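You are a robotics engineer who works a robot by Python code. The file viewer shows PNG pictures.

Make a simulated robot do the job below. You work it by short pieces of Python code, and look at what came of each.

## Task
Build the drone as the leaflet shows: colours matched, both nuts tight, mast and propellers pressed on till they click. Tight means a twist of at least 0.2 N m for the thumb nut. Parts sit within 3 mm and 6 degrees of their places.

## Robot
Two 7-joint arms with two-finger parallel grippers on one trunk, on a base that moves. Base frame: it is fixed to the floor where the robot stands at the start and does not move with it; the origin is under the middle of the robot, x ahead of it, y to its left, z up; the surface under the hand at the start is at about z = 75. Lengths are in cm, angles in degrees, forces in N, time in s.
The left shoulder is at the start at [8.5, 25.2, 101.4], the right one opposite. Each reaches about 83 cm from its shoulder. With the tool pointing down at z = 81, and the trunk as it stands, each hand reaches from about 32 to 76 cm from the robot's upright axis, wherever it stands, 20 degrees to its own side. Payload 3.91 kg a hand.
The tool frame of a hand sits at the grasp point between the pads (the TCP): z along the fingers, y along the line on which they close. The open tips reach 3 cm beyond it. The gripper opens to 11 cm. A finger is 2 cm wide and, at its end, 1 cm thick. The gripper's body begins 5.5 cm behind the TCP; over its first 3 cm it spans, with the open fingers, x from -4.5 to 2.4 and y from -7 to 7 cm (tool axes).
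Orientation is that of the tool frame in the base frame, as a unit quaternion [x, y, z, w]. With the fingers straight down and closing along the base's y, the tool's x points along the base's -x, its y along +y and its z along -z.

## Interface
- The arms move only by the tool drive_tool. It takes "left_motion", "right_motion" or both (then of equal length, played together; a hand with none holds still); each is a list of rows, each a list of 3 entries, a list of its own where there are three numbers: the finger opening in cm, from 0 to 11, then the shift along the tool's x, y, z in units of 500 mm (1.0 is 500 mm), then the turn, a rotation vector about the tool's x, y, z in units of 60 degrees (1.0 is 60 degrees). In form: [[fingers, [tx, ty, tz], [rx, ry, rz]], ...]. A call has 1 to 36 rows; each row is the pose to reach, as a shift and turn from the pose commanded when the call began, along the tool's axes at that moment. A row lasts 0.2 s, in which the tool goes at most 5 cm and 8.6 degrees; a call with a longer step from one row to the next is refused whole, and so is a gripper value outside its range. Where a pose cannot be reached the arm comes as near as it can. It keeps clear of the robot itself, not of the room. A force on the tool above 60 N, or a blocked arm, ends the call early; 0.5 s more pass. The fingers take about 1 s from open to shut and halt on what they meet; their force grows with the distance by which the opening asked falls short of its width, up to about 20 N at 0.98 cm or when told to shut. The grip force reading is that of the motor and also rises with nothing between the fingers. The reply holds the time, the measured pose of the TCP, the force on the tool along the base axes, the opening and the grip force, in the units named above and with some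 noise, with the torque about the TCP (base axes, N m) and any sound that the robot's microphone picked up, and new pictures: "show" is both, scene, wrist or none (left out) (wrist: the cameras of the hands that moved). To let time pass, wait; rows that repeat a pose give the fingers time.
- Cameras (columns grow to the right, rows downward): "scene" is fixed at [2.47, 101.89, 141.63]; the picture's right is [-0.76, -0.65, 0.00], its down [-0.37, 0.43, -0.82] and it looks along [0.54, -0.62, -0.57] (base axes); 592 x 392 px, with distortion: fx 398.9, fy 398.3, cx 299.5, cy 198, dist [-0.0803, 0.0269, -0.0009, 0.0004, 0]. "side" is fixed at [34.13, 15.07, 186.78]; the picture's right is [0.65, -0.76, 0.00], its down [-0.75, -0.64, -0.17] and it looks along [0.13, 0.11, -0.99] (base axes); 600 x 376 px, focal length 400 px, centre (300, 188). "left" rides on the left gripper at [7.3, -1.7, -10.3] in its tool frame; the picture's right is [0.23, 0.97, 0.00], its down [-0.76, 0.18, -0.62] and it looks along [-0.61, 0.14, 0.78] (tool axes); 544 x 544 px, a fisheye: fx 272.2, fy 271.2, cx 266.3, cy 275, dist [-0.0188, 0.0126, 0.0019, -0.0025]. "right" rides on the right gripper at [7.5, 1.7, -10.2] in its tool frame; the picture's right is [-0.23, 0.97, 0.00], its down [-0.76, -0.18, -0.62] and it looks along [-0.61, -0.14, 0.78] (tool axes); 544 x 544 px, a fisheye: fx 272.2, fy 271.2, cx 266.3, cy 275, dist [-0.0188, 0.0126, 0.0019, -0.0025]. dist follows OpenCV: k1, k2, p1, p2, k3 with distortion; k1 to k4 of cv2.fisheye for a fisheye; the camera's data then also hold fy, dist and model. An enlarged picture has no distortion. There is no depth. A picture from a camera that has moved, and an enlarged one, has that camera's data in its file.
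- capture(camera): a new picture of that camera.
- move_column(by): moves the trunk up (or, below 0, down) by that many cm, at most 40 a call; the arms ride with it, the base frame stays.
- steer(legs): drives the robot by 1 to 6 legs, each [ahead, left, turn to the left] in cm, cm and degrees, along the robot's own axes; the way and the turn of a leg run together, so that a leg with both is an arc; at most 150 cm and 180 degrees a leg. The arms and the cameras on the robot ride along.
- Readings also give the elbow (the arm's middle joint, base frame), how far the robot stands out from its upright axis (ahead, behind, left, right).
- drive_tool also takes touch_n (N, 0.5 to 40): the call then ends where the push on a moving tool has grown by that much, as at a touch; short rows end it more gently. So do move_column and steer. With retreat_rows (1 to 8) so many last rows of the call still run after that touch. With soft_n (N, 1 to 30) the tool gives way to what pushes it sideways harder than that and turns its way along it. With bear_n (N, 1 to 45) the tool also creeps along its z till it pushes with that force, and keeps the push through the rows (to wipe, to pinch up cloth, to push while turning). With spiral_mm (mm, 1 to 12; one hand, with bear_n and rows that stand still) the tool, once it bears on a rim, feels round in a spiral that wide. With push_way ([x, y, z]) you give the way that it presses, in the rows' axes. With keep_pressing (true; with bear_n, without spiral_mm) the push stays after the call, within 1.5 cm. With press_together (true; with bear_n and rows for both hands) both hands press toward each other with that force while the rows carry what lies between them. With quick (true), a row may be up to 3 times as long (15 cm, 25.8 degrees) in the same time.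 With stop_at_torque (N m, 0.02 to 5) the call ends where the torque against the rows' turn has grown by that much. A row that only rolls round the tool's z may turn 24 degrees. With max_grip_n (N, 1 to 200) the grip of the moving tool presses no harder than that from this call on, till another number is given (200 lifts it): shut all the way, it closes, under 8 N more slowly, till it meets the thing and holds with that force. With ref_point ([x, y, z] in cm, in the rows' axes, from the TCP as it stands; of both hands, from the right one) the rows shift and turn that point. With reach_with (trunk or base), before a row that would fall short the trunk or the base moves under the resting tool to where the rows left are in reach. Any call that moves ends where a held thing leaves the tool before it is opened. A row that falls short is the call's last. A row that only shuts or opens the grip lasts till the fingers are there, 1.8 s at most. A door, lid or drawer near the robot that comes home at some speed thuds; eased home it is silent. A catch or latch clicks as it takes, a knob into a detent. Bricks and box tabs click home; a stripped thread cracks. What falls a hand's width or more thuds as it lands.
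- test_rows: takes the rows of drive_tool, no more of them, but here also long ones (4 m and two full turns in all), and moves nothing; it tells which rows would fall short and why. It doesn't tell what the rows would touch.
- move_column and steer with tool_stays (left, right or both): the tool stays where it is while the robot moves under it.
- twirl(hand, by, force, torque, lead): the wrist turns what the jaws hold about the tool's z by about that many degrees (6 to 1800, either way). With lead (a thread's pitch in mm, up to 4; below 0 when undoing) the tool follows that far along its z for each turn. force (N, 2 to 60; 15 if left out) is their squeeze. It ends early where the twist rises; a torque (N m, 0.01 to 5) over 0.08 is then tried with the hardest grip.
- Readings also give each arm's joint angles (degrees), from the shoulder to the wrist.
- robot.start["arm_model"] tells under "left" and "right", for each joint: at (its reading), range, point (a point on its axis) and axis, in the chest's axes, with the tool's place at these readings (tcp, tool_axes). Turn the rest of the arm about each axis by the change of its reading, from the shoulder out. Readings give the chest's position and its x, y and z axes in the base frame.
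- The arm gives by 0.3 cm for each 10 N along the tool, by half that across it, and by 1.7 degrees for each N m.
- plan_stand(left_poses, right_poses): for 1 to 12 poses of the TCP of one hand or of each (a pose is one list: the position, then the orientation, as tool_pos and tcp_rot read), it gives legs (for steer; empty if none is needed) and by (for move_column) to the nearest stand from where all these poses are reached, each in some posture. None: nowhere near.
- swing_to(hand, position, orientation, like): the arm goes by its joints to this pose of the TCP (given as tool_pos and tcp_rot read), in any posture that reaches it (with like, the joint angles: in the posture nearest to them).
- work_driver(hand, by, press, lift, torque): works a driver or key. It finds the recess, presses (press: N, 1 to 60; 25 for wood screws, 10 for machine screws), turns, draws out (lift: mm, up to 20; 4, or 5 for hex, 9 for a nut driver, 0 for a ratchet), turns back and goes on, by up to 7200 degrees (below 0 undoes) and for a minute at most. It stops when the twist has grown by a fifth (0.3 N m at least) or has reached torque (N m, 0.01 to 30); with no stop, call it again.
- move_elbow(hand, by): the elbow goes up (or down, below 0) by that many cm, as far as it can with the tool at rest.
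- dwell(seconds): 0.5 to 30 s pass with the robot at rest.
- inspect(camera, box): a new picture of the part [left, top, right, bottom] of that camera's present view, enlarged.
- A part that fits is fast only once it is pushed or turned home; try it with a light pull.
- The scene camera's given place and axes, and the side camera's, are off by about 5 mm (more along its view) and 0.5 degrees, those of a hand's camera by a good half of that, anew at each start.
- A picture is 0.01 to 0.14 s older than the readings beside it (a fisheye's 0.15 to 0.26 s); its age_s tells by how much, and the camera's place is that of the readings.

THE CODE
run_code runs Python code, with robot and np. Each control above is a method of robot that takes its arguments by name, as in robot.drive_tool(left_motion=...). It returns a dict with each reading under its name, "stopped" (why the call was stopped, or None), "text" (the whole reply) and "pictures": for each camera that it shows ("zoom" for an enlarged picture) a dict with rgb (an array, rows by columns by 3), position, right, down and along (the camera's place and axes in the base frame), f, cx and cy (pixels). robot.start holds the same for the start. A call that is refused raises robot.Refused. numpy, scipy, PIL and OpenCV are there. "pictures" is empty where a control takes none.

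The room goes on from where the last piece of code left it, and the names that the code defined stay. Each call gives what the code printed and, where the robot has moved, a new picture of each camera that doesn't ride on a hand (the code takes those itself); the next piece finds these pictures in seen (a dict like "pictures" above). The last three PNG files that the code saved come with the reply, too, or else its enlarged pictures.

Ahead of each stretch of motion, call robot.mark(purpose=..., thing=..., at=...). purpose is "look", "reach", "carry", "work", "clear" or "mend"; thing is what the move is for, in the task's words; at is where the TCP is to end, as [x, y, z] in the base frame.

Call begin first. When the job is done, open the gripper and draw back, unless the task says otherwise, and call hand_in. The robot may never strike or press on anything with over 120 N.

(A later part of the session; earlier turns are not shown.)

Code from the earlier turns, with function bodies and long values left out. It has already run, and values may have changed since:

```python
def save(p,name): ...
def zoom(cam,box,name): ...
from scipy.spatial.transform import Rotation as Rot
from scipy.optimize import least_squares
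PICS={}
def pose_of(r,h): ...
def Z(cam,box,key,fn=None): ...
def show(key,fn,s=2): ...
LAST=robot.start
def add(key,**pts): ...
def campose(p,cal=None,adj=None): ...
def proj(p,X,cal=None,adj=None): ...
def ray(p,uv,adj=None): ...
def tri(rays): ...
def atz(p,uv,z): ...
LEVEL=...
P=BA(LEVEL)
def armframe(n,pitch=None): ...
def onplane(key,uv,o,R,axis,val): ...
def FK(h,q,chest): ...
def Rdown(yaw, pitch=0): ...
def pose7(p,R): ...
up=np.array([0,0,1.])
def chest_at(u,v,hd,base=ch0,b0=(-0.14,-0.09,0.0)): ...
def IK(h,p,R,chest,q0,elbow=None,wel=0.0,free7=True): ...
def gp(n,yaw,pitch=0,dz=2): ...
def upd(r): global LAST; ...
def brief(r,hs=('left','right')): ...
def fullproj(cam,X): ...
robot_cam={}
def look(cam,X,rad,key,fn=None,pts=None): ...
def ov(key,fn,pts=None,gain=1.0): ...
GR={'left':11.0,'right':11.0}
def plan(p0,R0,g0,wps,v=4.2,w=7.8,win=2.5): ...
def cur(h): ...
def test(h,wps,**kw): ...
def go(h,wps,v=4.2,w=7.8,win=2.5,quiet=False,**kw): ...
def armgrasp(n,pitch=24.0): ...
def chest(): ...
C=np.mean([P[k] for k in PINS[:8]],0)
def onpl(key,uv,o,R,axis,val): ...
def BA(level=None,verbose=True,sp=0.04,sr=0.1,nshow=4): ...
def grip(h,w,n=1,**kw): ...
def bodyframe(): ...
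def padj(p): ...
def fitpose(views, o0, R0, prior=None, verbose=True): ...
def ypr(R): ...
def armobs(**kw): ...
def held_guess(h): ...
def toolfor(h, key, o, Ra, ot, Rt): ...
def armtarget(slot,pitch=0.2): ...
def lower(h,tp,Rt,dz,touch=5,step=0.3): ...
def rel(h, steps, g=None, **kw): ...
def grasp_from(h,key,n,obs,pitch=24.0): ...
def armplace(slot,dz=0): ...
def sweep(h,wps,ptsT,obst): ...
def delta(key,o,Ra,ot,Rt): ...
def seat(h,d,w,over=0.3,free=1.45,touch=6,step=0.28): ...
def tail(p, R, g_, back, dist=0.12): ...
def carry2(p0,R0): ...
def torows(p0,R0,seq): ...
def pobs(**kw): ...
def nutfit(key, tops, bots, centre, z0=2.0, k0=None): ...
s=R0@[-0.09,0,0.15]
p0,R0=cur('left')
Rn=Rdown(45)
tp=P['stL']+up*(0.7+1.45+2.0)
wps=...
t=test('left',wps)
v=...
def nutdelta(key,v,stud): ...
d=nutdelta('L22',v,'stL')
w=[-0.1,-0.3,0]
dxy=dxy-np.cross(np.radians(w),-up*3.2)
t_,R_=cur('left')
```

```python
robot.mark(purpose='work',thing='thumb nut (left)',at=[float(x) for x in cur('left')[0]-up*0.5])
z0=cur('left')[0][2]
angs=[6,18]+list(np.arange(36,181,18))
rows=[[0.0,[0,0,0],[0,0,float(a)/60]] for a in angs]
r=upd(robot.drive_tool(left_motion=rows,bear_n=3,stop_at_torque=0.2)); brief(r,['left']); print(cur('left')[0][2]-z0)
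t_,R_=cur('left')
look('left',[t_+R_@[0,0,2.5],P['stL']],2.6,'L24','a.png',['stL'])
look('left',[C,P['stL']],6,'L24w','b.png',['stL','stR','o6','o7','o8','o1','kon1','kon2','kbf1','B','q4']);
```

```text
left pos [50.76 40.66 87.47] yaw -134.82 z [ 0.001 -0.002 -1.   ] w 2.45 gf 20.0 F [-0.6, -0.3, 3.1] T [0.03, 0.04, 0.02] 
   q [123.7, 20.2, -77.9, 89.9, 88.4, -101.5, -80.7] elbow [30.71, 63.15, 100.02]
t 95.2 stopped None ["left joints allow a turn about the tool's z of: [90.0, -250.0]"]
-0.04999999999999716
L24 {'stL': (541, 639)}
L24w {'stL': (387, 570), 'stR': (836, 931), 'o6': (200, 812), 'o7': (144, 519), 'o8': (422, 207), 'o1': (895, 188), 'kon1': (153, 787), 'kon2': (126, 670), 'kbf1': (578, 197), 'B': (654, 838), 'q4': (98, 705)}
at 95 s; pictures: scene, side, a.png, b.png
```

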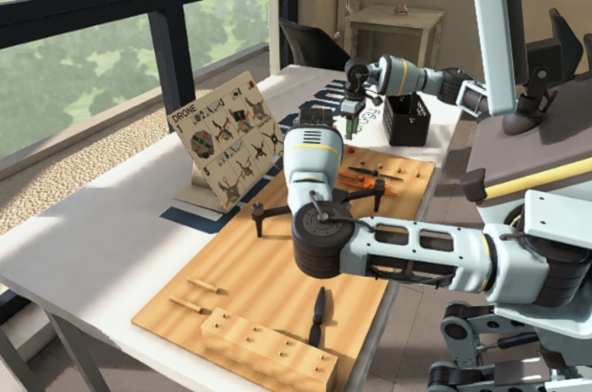

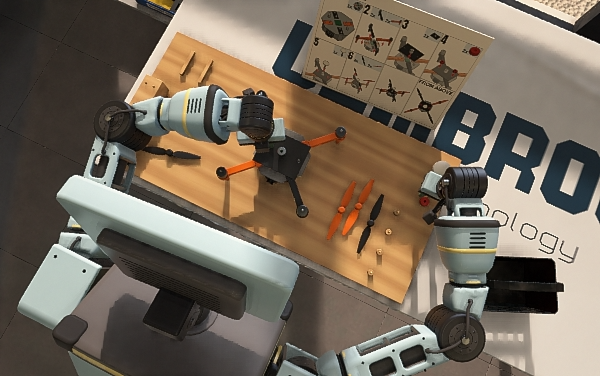

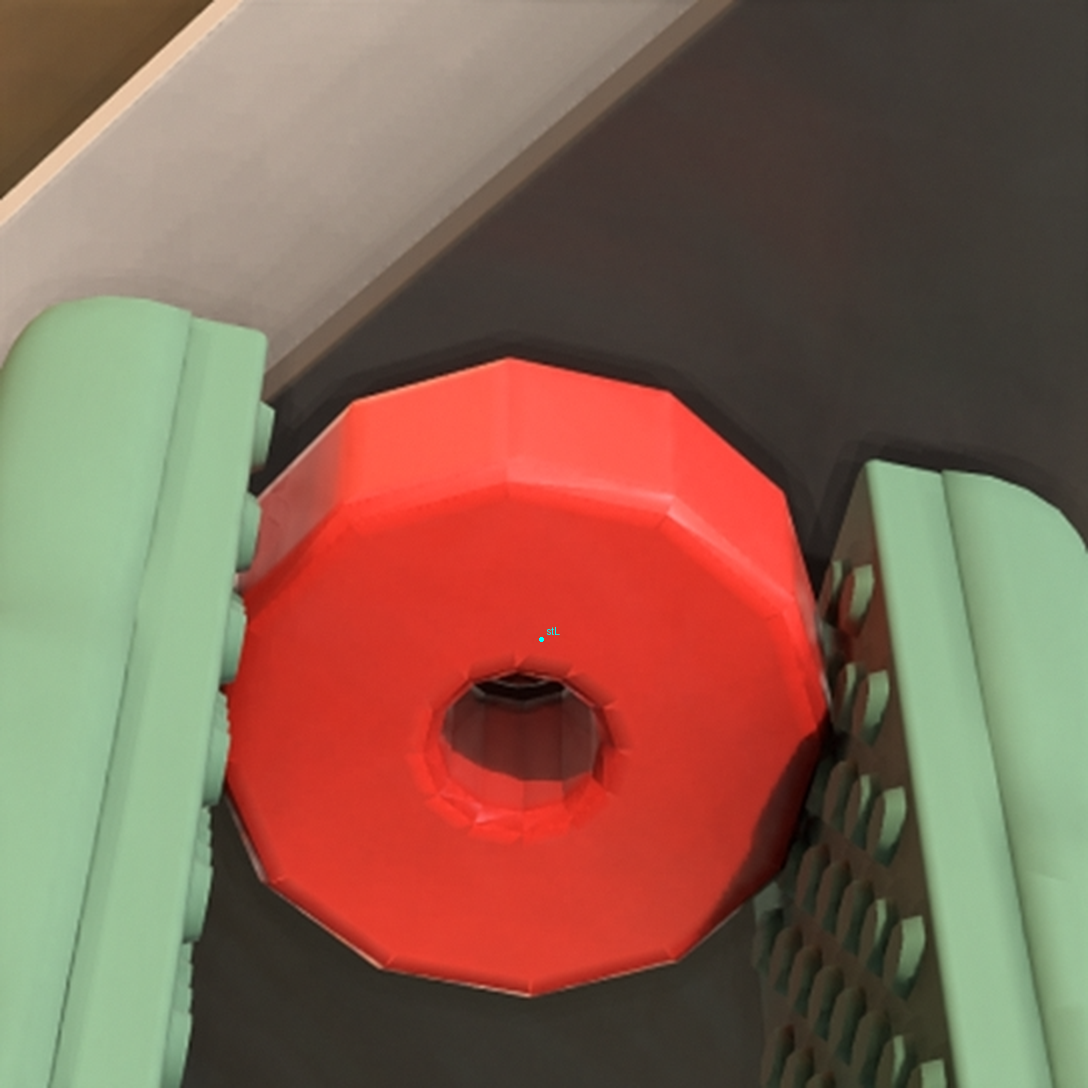

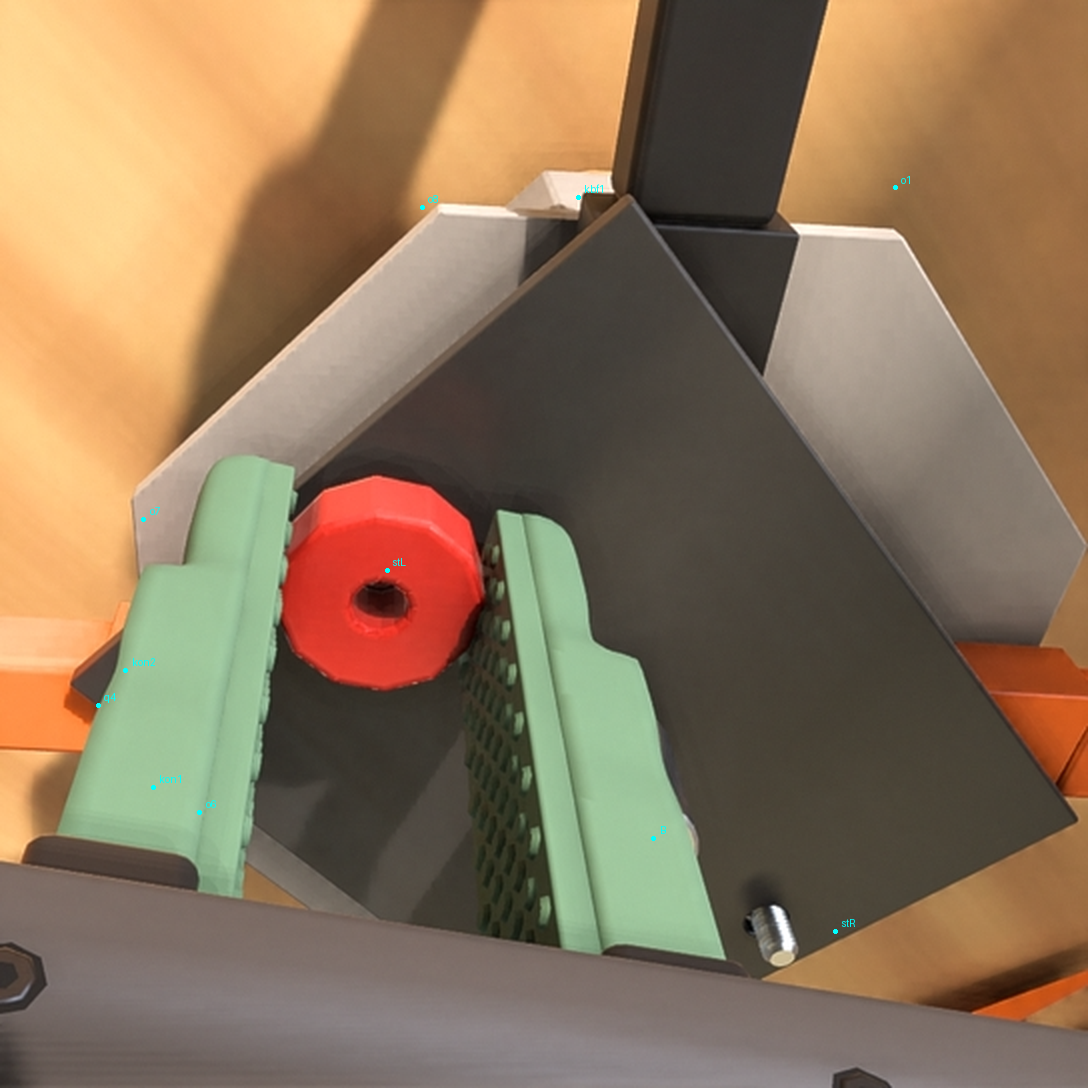

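```python
def nutfit(key,tops,bots,centre,z0=2.0,wt=30):
    p=PICS[key]; t_,R_=p['tool']
    def f(v):
        Rn=Rot.from_rotvec([v[4],v[5],0]).as_matrix(); out=[]
        for D,dz in[(tops,0.07),(bots,0.91)]:
            for i,uv in D.items():
                a=v[3]+np.radians(30*i); out.append(proj(p,t_+R_@(v[:3]+Rn@[1.305*np.cos(a),1.305*np.sin(a),dz]))[0]-uv)
        if centre is not None: out.append(proj(p,t_+R_@v[:3])[0]-centre)
        return np.concatenate(out+[v[4:]*wt])
    s=least_squares(f,[0,0,z0,np.radians(-15),0,0],loss='soft_l1',f_scale=3); print('nut in tool',s.x[:3],np.degrees(s.x[3:]),'res',np.round(s.fun)); return s.x
v23=nutfit('L23',{0:(513,484),1:(681,517),2:(802,620),3:(841,763),5:(690,985),6:(541,1022),7:(389,995),8:(266,906),9:(226,795),11:(349,525)},{0:(515,377),1:(677,409),2:(795,513),11:(357,425)},(526,778))
v24=nutfit('L24',{0:(507,470),1:(673,496),2:(792,592),3:(830,728),5:(680,959),6:(531,996),7:(381,968),8:(262,880),11:(345,505)},{0:(509,358),1:(669,391),2:(785,492),11:(354,403)},(520,748))
look('side',C,9,'S24','a.png',['stL','stR','q2','q4','B','o3','o4','o5','o6'])
look('scene',P['stL'],7,'C24','b.png',['stL']);
```

```text
nut in tool [ 0.129 -0.061  1.941] [-15.191   0.146   0.919] res [ -1.  -2.   1.   0.   3.  -0.   6.  -6.   1.  -0.  -0.  -0.  -2.  -1.   0.   0. -17. -17.  -3.   3.  -0.   4.   0.   6.  -1.   2.  -0.   1.   1.  -1.   0.
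   0.]
nut in tool [-0.081  0.019  1.972] [-15.031   0.345   0.487] res [ -0. -11.   1.  -3.   3.   3.   6.   4.   1.  -2.   1.  -2.  -0.  -2.  -0.  -1.  -2.  -1.  -1.   2.  -1.   3.  -2.   1.  -2.   1.   0.   3.   0.   0.]
S24 {'stL': (273, 242), 'stR': (789, 483), 'q2': (974, 285), 'q4': (87, 477), 'B': (528, 347), 'o3': (969, 421), 'o4': (826, 718), 'o6': (207, 684)}
C24 {'stL': (571, 357)}
at 95 s; pictures: a.png, b.png
```

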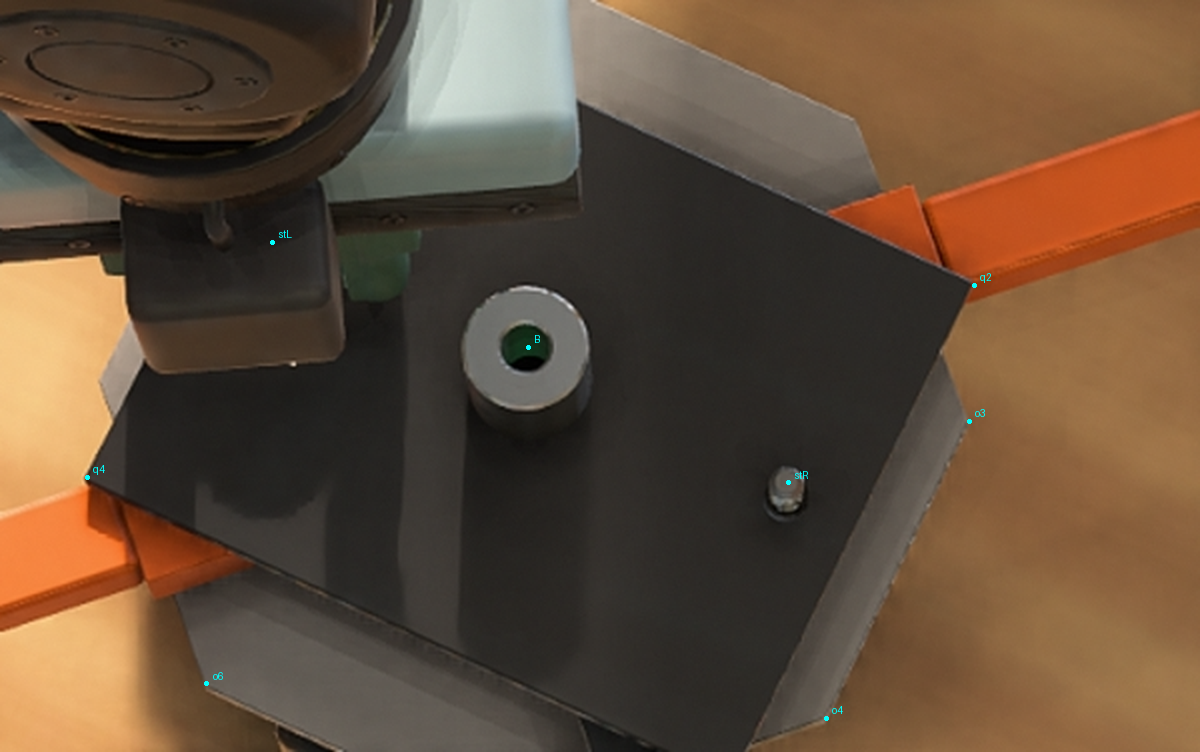

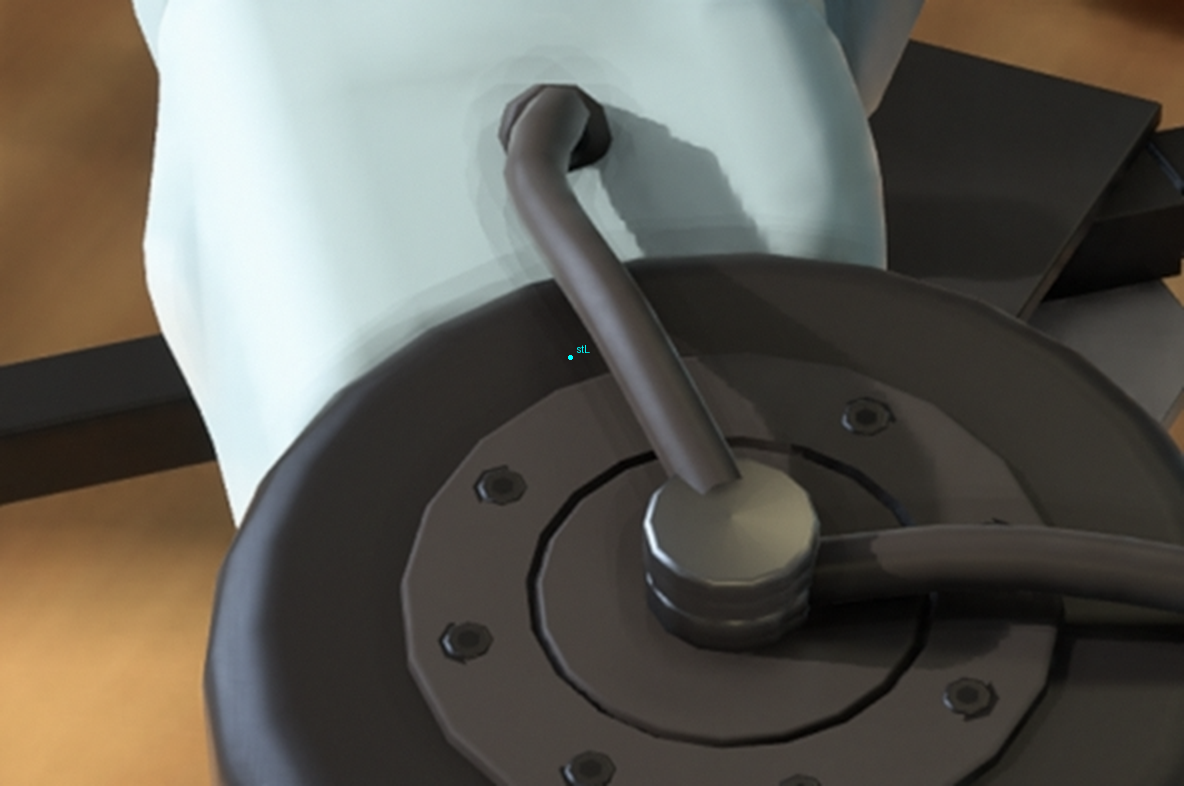

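```python
for k,p in PICS.items():
    if p['cam'] in('left','right') and 'stand' in p:
        t_,R_=p['tool']; Rm=np.stack([p['right'],p['down'],p['along']],1)
        print(k,p['stand'],(p['position']-t_)@R_,np.degrees(Rot.from_matrix(robot_cam[p['cam']][1].T@R_.T@Rm).as_rotvec()),p['age_s'])
```

```text
L0body 0 [  7.222  -1.536 -10.359] [-0. -0.  0.] 0.231
R0body 0 [  7.31    1.79  -10.181] [ 0.  0. -0.] 0.227
L0a1 0 [  7.222  -1.536 -10.359] [-0. -0.  0.] 0.231
L0a2 0 [  7.222  -1.536 -10.359] [-0. -0.  0.] 0.231
R0a4 0 [  7.31    1.79  -10.181] [ 0.  0. -0.] 0.227
L0a4 0 [  7.222  -1.536 -10.359] [-0. -0.  0.] 0.231
L0a3 0 [  7.222  -1.536 -10.359] [-0. -0.  0.] 0.231
L0f 0 [  7.222  -1.536 -10.359] [-0. -0.  0.] 0.231
L0feet 0 [  7.222  -1.536 -10.359] [-0. -0.  0.] 0.231
L1a2 2.4 [  7.306  -1.56  -10.388] [0.043 0.007 0.09 ] 0.228
L1a1 2.4 [  7.306  -1.56  -10.388] [0.043 0.007 0.09 ] 0.228
R1body 2.4 [  7.466   1.671 -10.224] [0.022 0.    0.005] 0.257
R1f 2.4 [  7.466   1.671 -10.224] [0.022 0.    0.005] 0.257
L1f 2.4 [  7.306  -1.56  -10.388] [0.043 0.007 0.09 ] 0.228
L1body 2.4 [  7.306  -1.56  -10.388] [0.043 0.007 0.09 ] 0.228
R2a4 5.8 [  7.596   1.805 -10.271] [ 0.009 -0.015  0.012] 0.247
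R2w 5.8 [  7.596   1.805 -10.271] [ 0.009 -0.015  0.012] 0.247
R3a4 8.0 [  7.513   1.867 -10.097] [-0.109 -0.052  0.043] 0.238
R4h 11.7 [  7.45    1.628 -10.321] [0.042 0.038 0.065] 0.24
R4b 11.7 [  7.45    1.628 -10.321] [0.042 0.038 0.065] 0.24
L4 11.7 [  7.246  -1.608 -10.348] [-0.017  0.15   0.199] 0.244
R5h 13.8 [  7.49    1.658 -10.189] [-0.011  0.001  0.169] 0.228
R5b 13.8 [  7.49    1.658 -10.189] [-0.011  0.001  0.169] 0.228
R6h 15.6 [  7.458   1.525 -10.183] [-0.014  0.025  0.013] 0.238
R7 20.1 [  7.358   1.709 -10.211] [ 0.031  0.041 -0.175] 0.24
R7w 20.1 [  7.358   1.709 -10.211] [ 0.031  0.041 -0.175] 0.24
R8h 26.9 [  7.421   1.806 -10.101] [-0.031 -0.017  0.21 ] 0.229
R8b 26.9 [  7.421   1.806 -10.101] [-0.031 -0.017  0.21 ] 0.229
R9h 29.4 [  7.563   1.784 -10.32 ] [ 0.038 -0.014  0.049] 0.256
L10 41.3 [  7.251  -1.686 -10.23 ] [-0.077  0.146 -0.009] 0.243
Rh 41.3 [  7.363   1.577 -10.24 ] [ 0.049 -0.054 -0.064] 0.239
L11h 48.3 [  7.25   -1.603 -10.122] [-0.198  0.029  0.019] 0.248
L11b 48.3 [  7.25   -1.603 -10.122] [-0.198  0.029  0.019] 0.248
L12h 50.8 [  7.487  -1.632 -10.174] [-0.282 -0.005 -0.062] 0.235
L13 56.9 [  7.496  -1.753 -10.25 ] [-0.194  0.004 -0.051] 0.247
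L14h 64.0 [  7.223  -1.796 -10.3  ] [-0.211  0.004  0.056] 0.252
L14b 64.0 [  7.223  -1.796 -10.3  ] [-0.211  0.004  0.056] 0.252
L15h 66.4 [  7.283  -1.741 -10.274] [-0.051  0.04  -0.093] 0.253
L16 70.5 [  7.383  -1.614 -10.423] [-0.127  0.085  0.01 ] 0.226
L17 76.4 [  7.442  -1.82  -10.324] [-0.05   0.114 -0.195] 0.253
L18 78.8 [  7.364  -1.72  -10.297] [-0.221 -0.007  0.134] 0.244
L19 83.3 [  7.402  -1.646 -10.32 ] [-0.095  0.011  0.057] 0.242
L19w 83.3 [  7.402  -1.646 -10.32 ] [-0.095  0.011  0.057] 0.242
L20n 83.8 [  7.41   -1.691 -10.306] [-0.193  0.128  0.006] 0.25
L21 85.1 [  7.304  -1.712 -10.281] [-0.2   -0.071 -0.082] 0.235
L22 90.0 [  7.448  -1.743 -10.404] [-0.196 -0.004  0.04 ] 0.249
L22w 90.0 [  7.448  -1.743 -10.404] [-0.196 -0.004  0.04 ] 0.249
L23 92.5 [  7.506  -1.715 -10.143] [-0.127 -0.116  0.054] 0.239
R23 92.5 [  7.486   1.466 -10.21 ] [-0.158  0.003 -0.136] 0.234
L24 95.2 [  7.281  -1.656 -10.129] [-0.102 -0.004 -0.003] 0.234
L24w 95.2 [  7.281  -1.656 -10.129] [-0.102 -0.004 -0.003] 0.234
at 95 s; pictures: none, as the robot has not moved
```

```python
MOUNT={}
for cam in['left','right']:
    seen_={}
    for k,p in PICS.items():
        if p['cam']==cam and 'stand' in p:
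            t_,R_=p['tool']; seen_[p['stand']]=((p['position']-t_)@R_,R_.T@np.stack([p['right'],p['down'],p['along']],1))
    MOUNT[cam]=(np.mean([a for a,_ in seen_.values()],0),Rot.from_matrix(np.array([b for _,b in seen_.values()])).mean().as_matrix())
print(MOUNT)
def retool(p):
    if p['cam'] in MOUNT:
        p.setdefault('read',p['tool']); m,Rm=MOUNT[p['cam']]; Rc=Rot.from_matrix(np.stack([p['right'],p['down'],p['along']],1)).as_matrix()
        R_=Rc@Rm.T; p['tool']=(p['position']-R_@m,R_)
for p in PICS.values(): retool(p)
_Z=Z
def Z(cam,box,key,fn=None):
    p=_Z(cam,box,key,fn); retool(p); return p
BA(sp=0.09)
v22=nutfit('L22',{0:(514,519),1:(680,554),2:(802,654),3:(838,797),5:(687,1016),6:(539,1052),7:(389,1025),8:(268,939),11:(351,560)},{0:(514,414),1:(674,448),2:(791,549),11:(357,460)},(526,811))
v24=nutfit('L24',{0:(507,470),1:(673,496),2:(792,592),3:(830,728),5:(680,959),6:(531,996),7:(381,968),8:(262,880),11:(345,505)},{0:(509,358),1:(669,391),2:(785,492),11:(354,403)},(520,748))
r=upd(robot.twirl(hand='left',by=720,force=15,torque=0.3,lead=1.0)); brief(r,['left']); GR['left']=r['left_width']
t_,R_=cur('left')
look('left',[t_+R_@[0,0,2.5],P['stL']],2.6,'L25','a.png',['stL'])
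look('left',[C,P['stL']],6,'L25w','b.png',['stL','stR','o6','o7','o8','o1','o2','kon1','kon2','kbf1','kbf2','B','q4','q2']);
```

```text
{'left': (array([  7.35 ,  -1.679, -10.282]), array([[ 0.227, -0.762, -0.607],
       [ 0.974,  0.178,  0.142],
       [ 0.   , -0.623,  0.782]])), 'right': (array([  7.456,   1.69 , -10.212]), array([[-0.227, -0.762, -0.607],
       [ 0.974, -0.177, -0.142],
       [ 0.001, -0.623,  0.782]]))}
side [ 0.358 -0.244  0.034] [-0.034  0.303 -0.119] sd [0.155 0.152 0.147]
scene [0.408 0.495 0.009] [-0.127 -0.129 -0.27 ] sd [0.105 0.111 0.129]
left [ 0.151 -0.055 -0.138] [ 0.096 -0.165  0.061] sd [0.028 0.075 0.086]
right [0.202 0.369 0.475] [-0.15  -0.254 -0.188] sd [0.027 0.077 0.085]
{'A': array([1.042, 2.889]), 'B': array([-0.858,  2.946])} C [52.142 35.735 83.156] deck 81.99487649585748
('left', 64.0) [ 0.005 -0.067  0.034] [ 0.008 -0.01   0.017]
('left', 70.5) [-0.12   0.002 -0.003] [ 0.006  0.013 -0.002]
('left', 76.4) [ 0.025 -0.08   0.018] [-0.014 -0.008  0.031]
('left', 90.0) [ 0.105  0.024 -0.036] [-0.014 -0.008  0.046]
nut in tool [-0.037  0.041  1.819] [-15.031   0.437   1.031] res [-1. -1.  1. -2.  0.  0.  5. -6.  1. -1. -0. -0. -3. -1. -1. -1. -3.  3.  0.  3.  1.  2.  0.  1.  0.  1.  0. -1.  0.  1.]
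nut in tool [-0.024  0.039  1.807] [-15.034   0.301   0.468] res [ -0. -11.   1.  -3.   3.   3.   6.   4.   1.  -2.   1.  -2.  -0.  -2.  -0.  -1.  -2.  -1.  -1.   2.  -1.   3.  -2.   1.  -2.   1.   0.   3.   0.   0.]
left pos [50.75 40.63 87.27] yaw -135.44 z [ 0.012 -0.008 -1.   ] w 3.87 gf 0.0 F [-0.2, -0.9, 0.0] T [-0.03, 0.0, 0.0] 
   q [112.8, 17.2, -63.1, 90.5, 76.9, -112.0, -82.9] elbow [30.69, 61.86, 94.68]
t 139.3 stopped None ['fingers rolled: 720.0', 'strokes: 5']
L25 {'stL': (559, 664)}
L25w {'stL': (394, 575), 'stR': (840, 922), 'o6': (209, 813), 'o7': (151, 526), 'o8': (423, 215), 'o1': (890, 189), 'kon1': (163, 790), 'kon2': (135, 676), 'kbf1': (578, 204), 'kbf2': (781, 199), 'B': (660, 834), 'q4': (109, 711)}
at 139 s; pictures: scene, side, a.png, b.png
```

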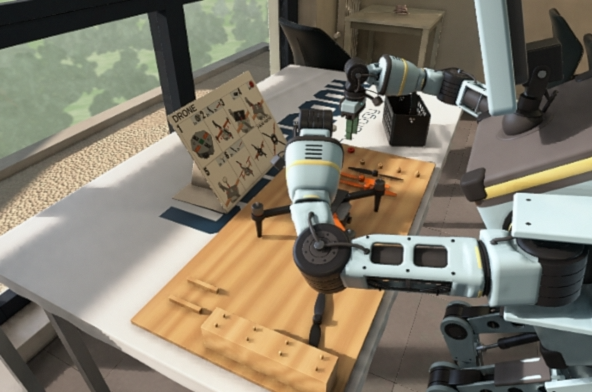

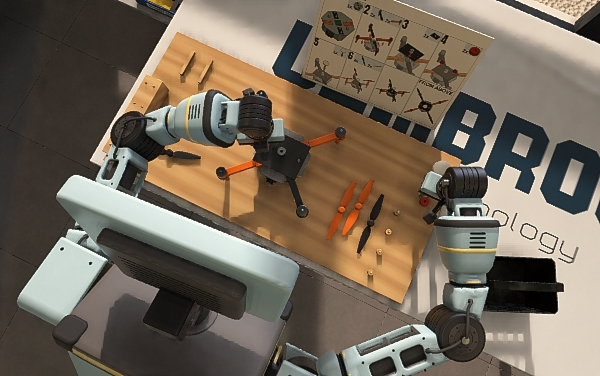

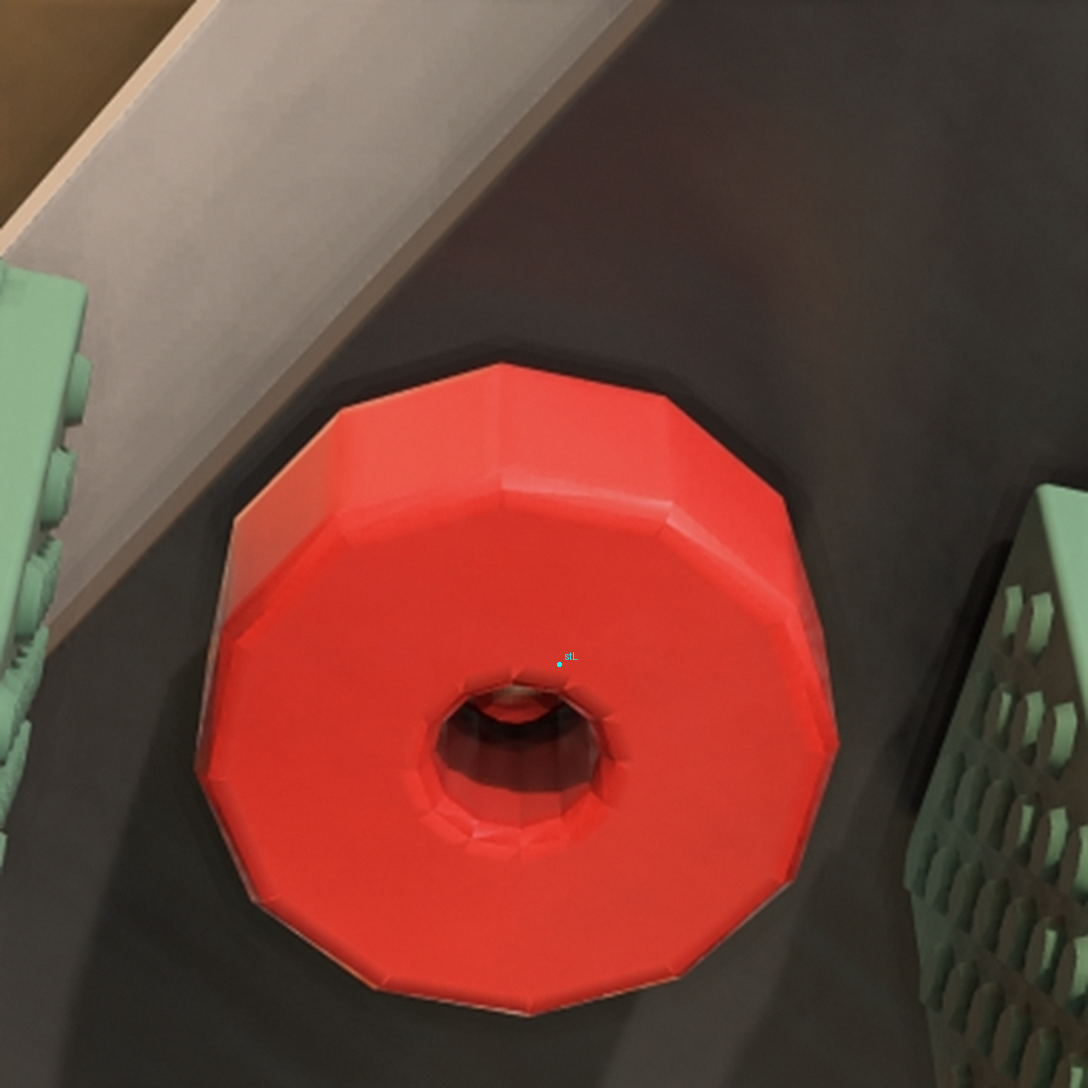

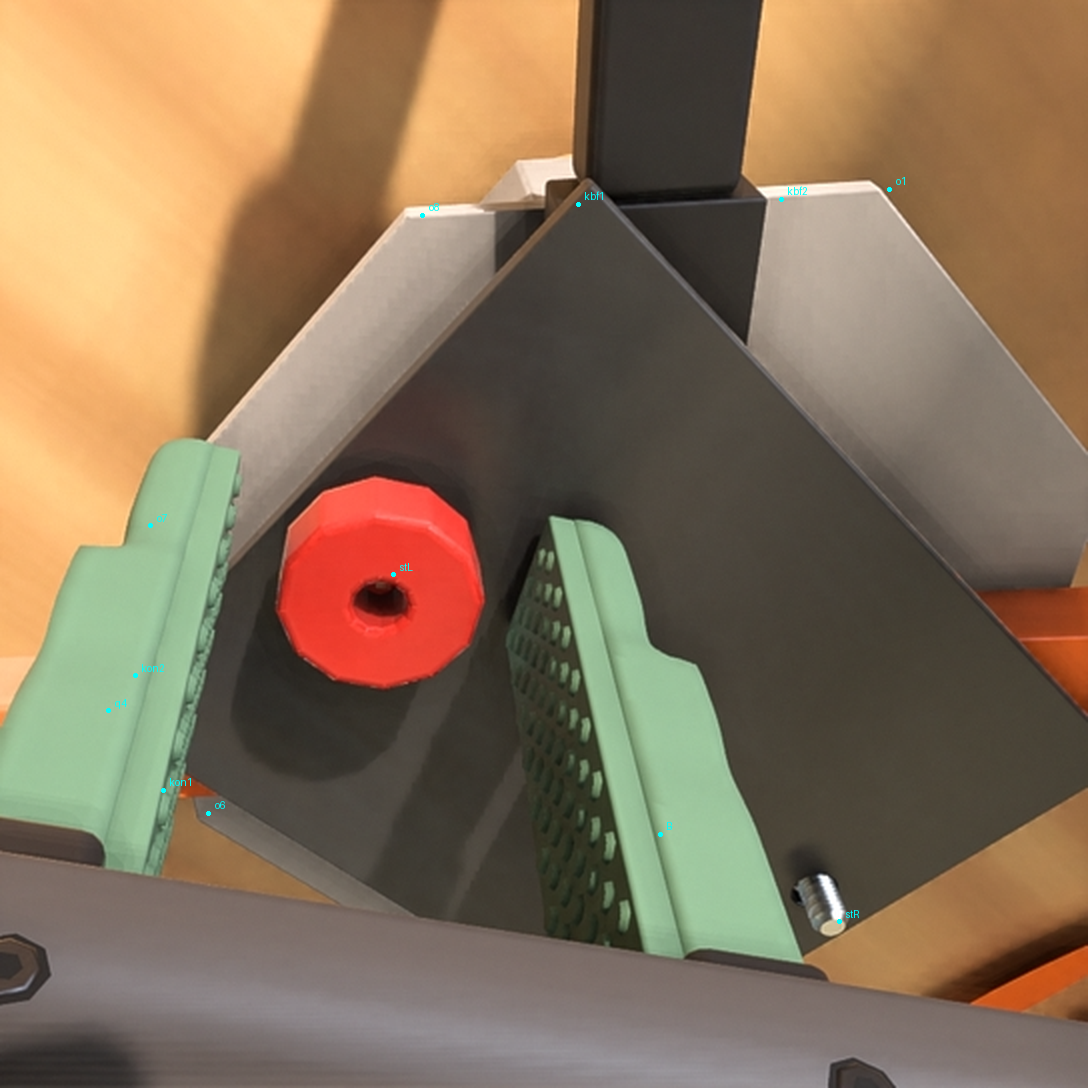

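```python
v25=nutfit('L25',{0:(501,478),1:(673,504),2:(797,604),3:(839,746),4:(793,880),5:(679,978),6:(528,1016),7:(376,989),8:(254,901),9:(195,772),11:(335,512)},{0:(502,363),1:(666,396),2:(783,497),11:(342,410),10:(234,521)},(518,764))
add('L25w',o8=(406,215),o1=(877,189),kbf2=(765,197),stR=(831,929),o6=(199,818)); PICS['L25w']['sig']=2
BA(sp=0.09,nshow=2)
p=PICS['L25']; a=padj(p); print('nut top',p['tool'][0]+a[:3]+p['tool'][1]@v25[:3],'tool z',p['tool'][0][2]+a[2],'plate',P['q2'][2],P['q4'][2])
```

```text
nut in tool [-0.094  0.043  1.785] [-15.114   0.903   0.299] res [  1. -10.   1.  -2.   1.   1.   1.  -1.   3.  -1.   3.  -2.   1.  -1.  -2.  -1.  -3.  -1.  -1.  -3.  -1.   3.  -1.   3.  -0.   3.   1.   3.  -1.   2.  -0.
   1.  -1.   2.   0.   0.]
side [ 0.335 -0.26   0.03 ] [-0.043  0.306 -0.12 ] sd [0.155 0.151 0.147]
scene [ 0.4    0.499 -0.004] [-0.129 -0.123 -0.28 ] sd [0.105 0.11  0.129]
left [ 0.16  -0.054 -0.128] [ 0.122 -0.179  0.062] sd [0.028 0.074 0.085]
right [0.201 0.366 0.469] [-0.144 -0.253 -0.187] sd [0.026 0.076 0.085]
{'A': array([1.047, 2.891]), 'B': array([-0.853,  2.949])} C [52.129 35.744 83.159] deck 81.99797174876076
('left', 90.0) [ 0.099  0.031 -0.026] [-0.013 -0.008  0.051]
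('left', 139.3) [ 0.137 -0.115 -0.101] [ 0.031 -0.016 -0.041]
nut top [50.799 40.568 85.375] tool z 87.15998647312438 plate 83.7377488175776 83.74006473299524
at 139 s; pictures: none, as the robot has not moved
```

```python
r=upd(robot.twirl(hand='left',by=1080,force=15,torque=0.3,lead=1.0)); brief(r,['left']); GR['left']=r['left_width']; print(r['text'][-400:])
t_,R_=cur('left')
look('left',[t_+R_@[0,0,2.5],P['stL']],2.6,'L26','a.png',['stL'])
look('left',[C,P['stL']],6,'L26w','b.png',['stL','stR','o6','o7','o8','o1','o2','kon1','kon2','kbf1','kbf2','B','q4','q2'])
look('side',C,9,'S26','c.png',['stL','stR','q2','q4','B','o3','o4','o5','o6']);
```

```text
left pos [50.82 40.56 86.9 ] yaw -150.20 z [ 0.011 -0.003 -1.   ] w 3.83 gf 0.0 F [-0.7, 0.3, -0.3] T [-0.01, -0.01, -0.02] 
   q [113.6, 17.5, -64.5, 90.7, 77.7, -111.1, -97.3] elbow [30.98, 62.26, 95.41]
t 182.8 stopped it turns too hard, or the strokes slip, at about 0.23 N m ['fingers rolled: 537.0', 'strokes: 5', 'stopped: it turns too hard, or the strokes slip, at about 0.23 N m']
97.0, -154.2]
right_elbow: [43.82, -19.18, 100.99]
trunk travel left (down, up): [-26.6, 24.9]
robot x, y, heading: [0.28, 19.86, 15.5]
stands out: [65.6, 32.0, 40.0, 56.0]
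chest position: [6.99, 21.48, 101.82]
chest axes: [[0.7864, 0.2151, -0.5791], [-0.2639, 0.9646, 0.0], [0.5586, 0.1528, 0.8153]]
fingers rolled: 537.0
strokes: 5
stopped: it turns too hard, or the strokes slip, at about 0.23 N m
L26 {'stL': (598, 642)}
L26w {'stL': (413, 552), 'stR': (961, 796), 'o6': (337, 803), 'o7': (211, 556), 'o8': (370, 213), 'o1': (819, 59), 'kon1': (280, 791), 'kon2': (225, 693), 'kbf1': (497, 163), 'kbf2': (693, 101), 'B': (732, 745), 'q4': (207, 729)}
S26 {'stL': (273, 242), 'stR': (788, 483), 'q2': (974, 285), 'q4': (87, 477), 'B': (528, 347), 'o3': (969, 421), 'o4': (826, 718), 'o6': (207, 684)}
at 183 s; pictures: scene, side, a.png, b.png, c.png
```

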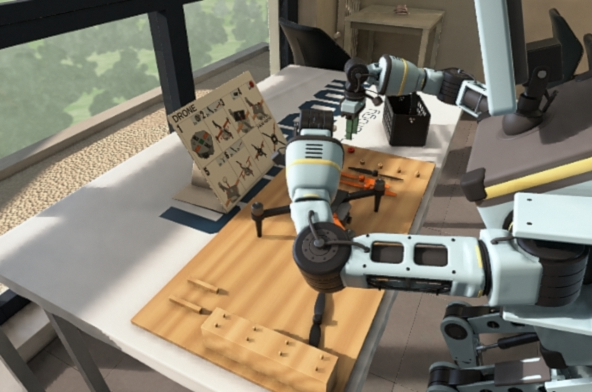

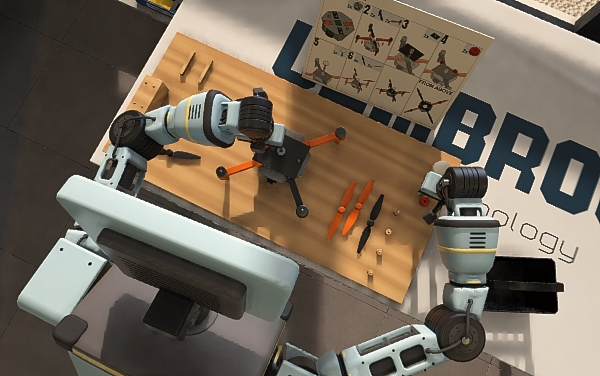

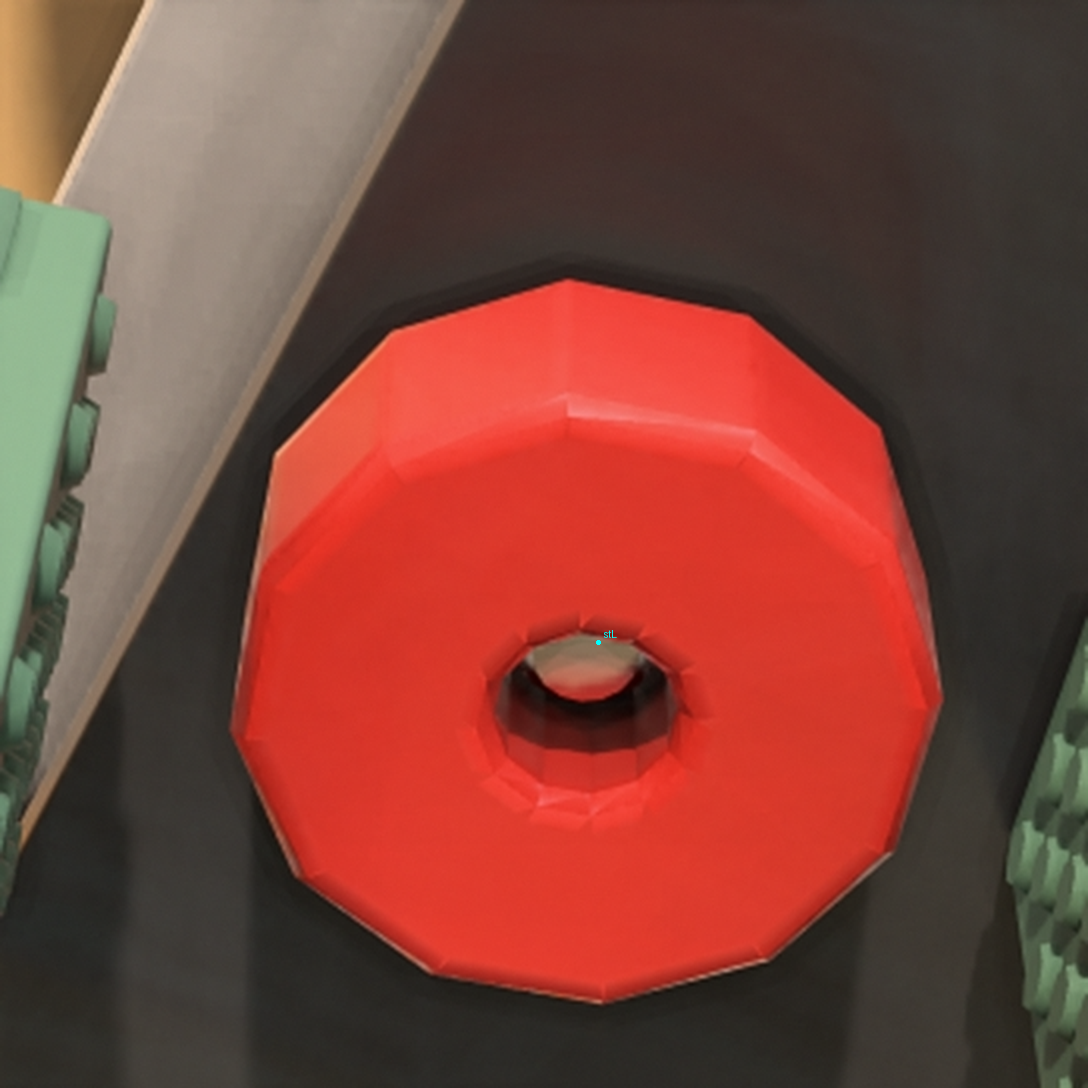

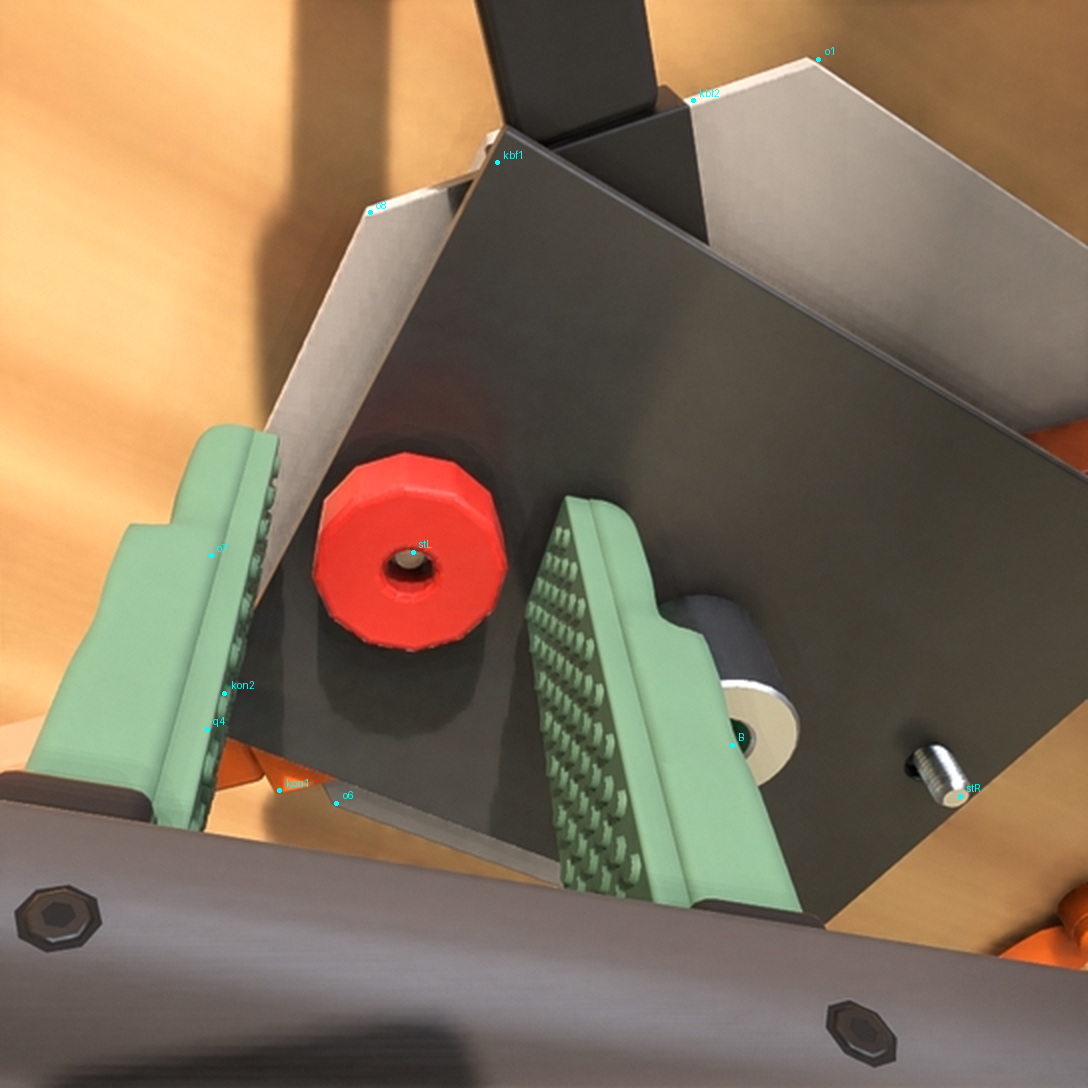

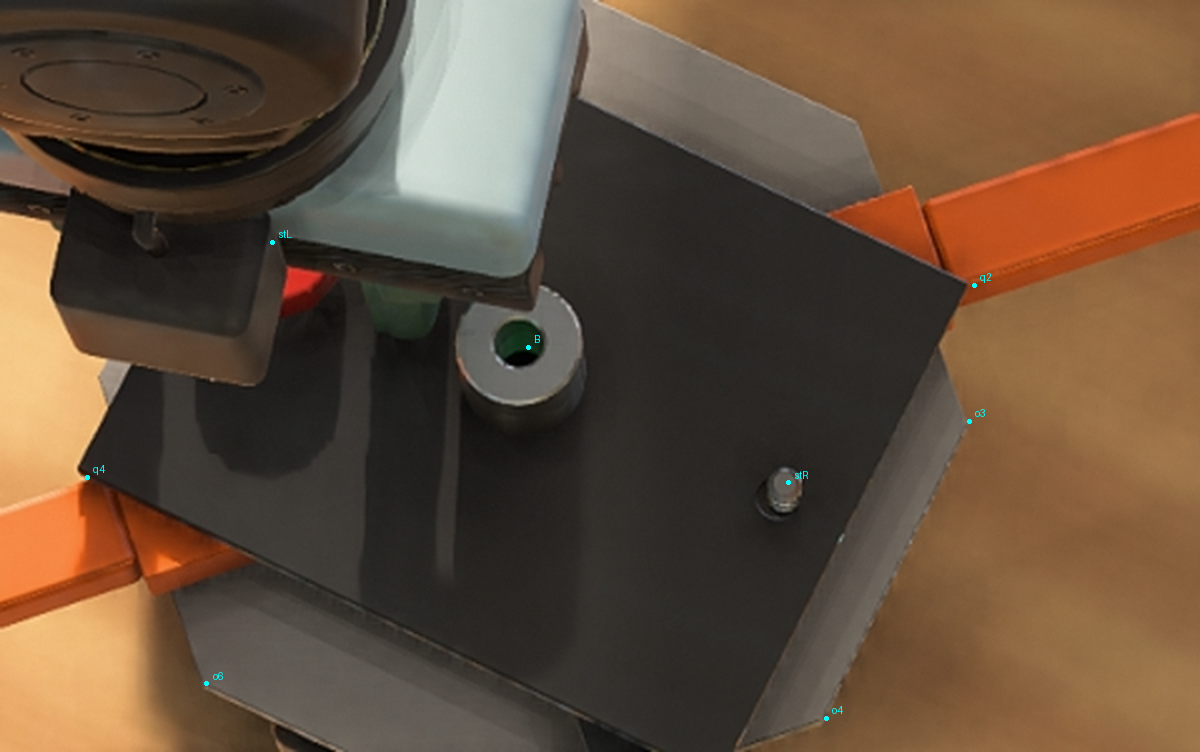

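```python
v26=nutfit('L26',{0:(567,397),1:(755,432),2:(895,546),3:(943,701),4:(893,853),5:(768,961),6:(602,1003),7:(432,974),8:(296,878),9:(230,729),11:(385,447)},{0:(568,279),1:(748,315),2:(880,428),11:(393,331),10:(274,456)},(587,720))
r=grip('left',0)
rows=[[0.0,[0,0,0],[0,0,float(a)/60]] for a in np.arange(2,19,2)]
r=upd(robot.drive_tool(left_motion=rows,stop_at_torque=0.3)); brief(r,['left'])
t_,R_=cur('left')
look('left',[t_+R_@[0,0,2.5],P['stL']],2.6,'L27','a.png',['stL'])
look('side',C,9,'S27','c.png',['stL','stR','q2','q4','B','o3','o4','o5','o6']);
```

```text
nut in tool [0.009 0.042 1.79 ] [-15.508   0.537   0.236] res [ 0. -3.  3. -1.  1. -0.  0. -1.  2. -3.  2. -2.  0. -1. -2. -2. -2. -4. -1.  1. -3. -0. -0.  4.  2.  4.  2.  3. -2.  4. -1.  1. -1.  5.  0.  0.]
left pos [50.82 40.56 86.9 ] yaw -150.20 z [ 0.011 -0.001 -1.   ] w 2.46 gf 19.9 F [-0.4, -0.5, -0.2] T [0.01, -0.02, -0.04] 
   q [113.7, 17.5, -64.5, 90.7, 77.8, -111.1, -97.3] elbow [30.98, 62.26, 95.41]
t 183.3 stopped None ["left joints allow a turn about the tool's z of: [70.0, -270.0]"]
left pos [50.83 40.57 86.89] yaw -167.95 z [ 0.008 -0.003 -1.   ] w 2.45 gf 20.6 F [0.9, -0.7, -0.2] T [0.04, 0.04, 0.26] 
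   q [123.8, 20.6, -78.2, 90.6, 88.1, -100.8, -113.8] elbow [30.65, 63.17, 100.07]
t 186.3 stopped None ["left joints allow a turn about the tool's z of: [50.0, -280.0]"]
L27 {'stL': (569, 640)}
S27 {'stL': (273, 242), 'stR': (788, 483), 'q2': (974, 285), 'q4': (87, 477), 'B': (528, 347), 'o3': (969, 421), 'o4': (826, 718), 'o6': (207, 684)}
at 186 s; pictures: scene, side, a.png, c.png
```

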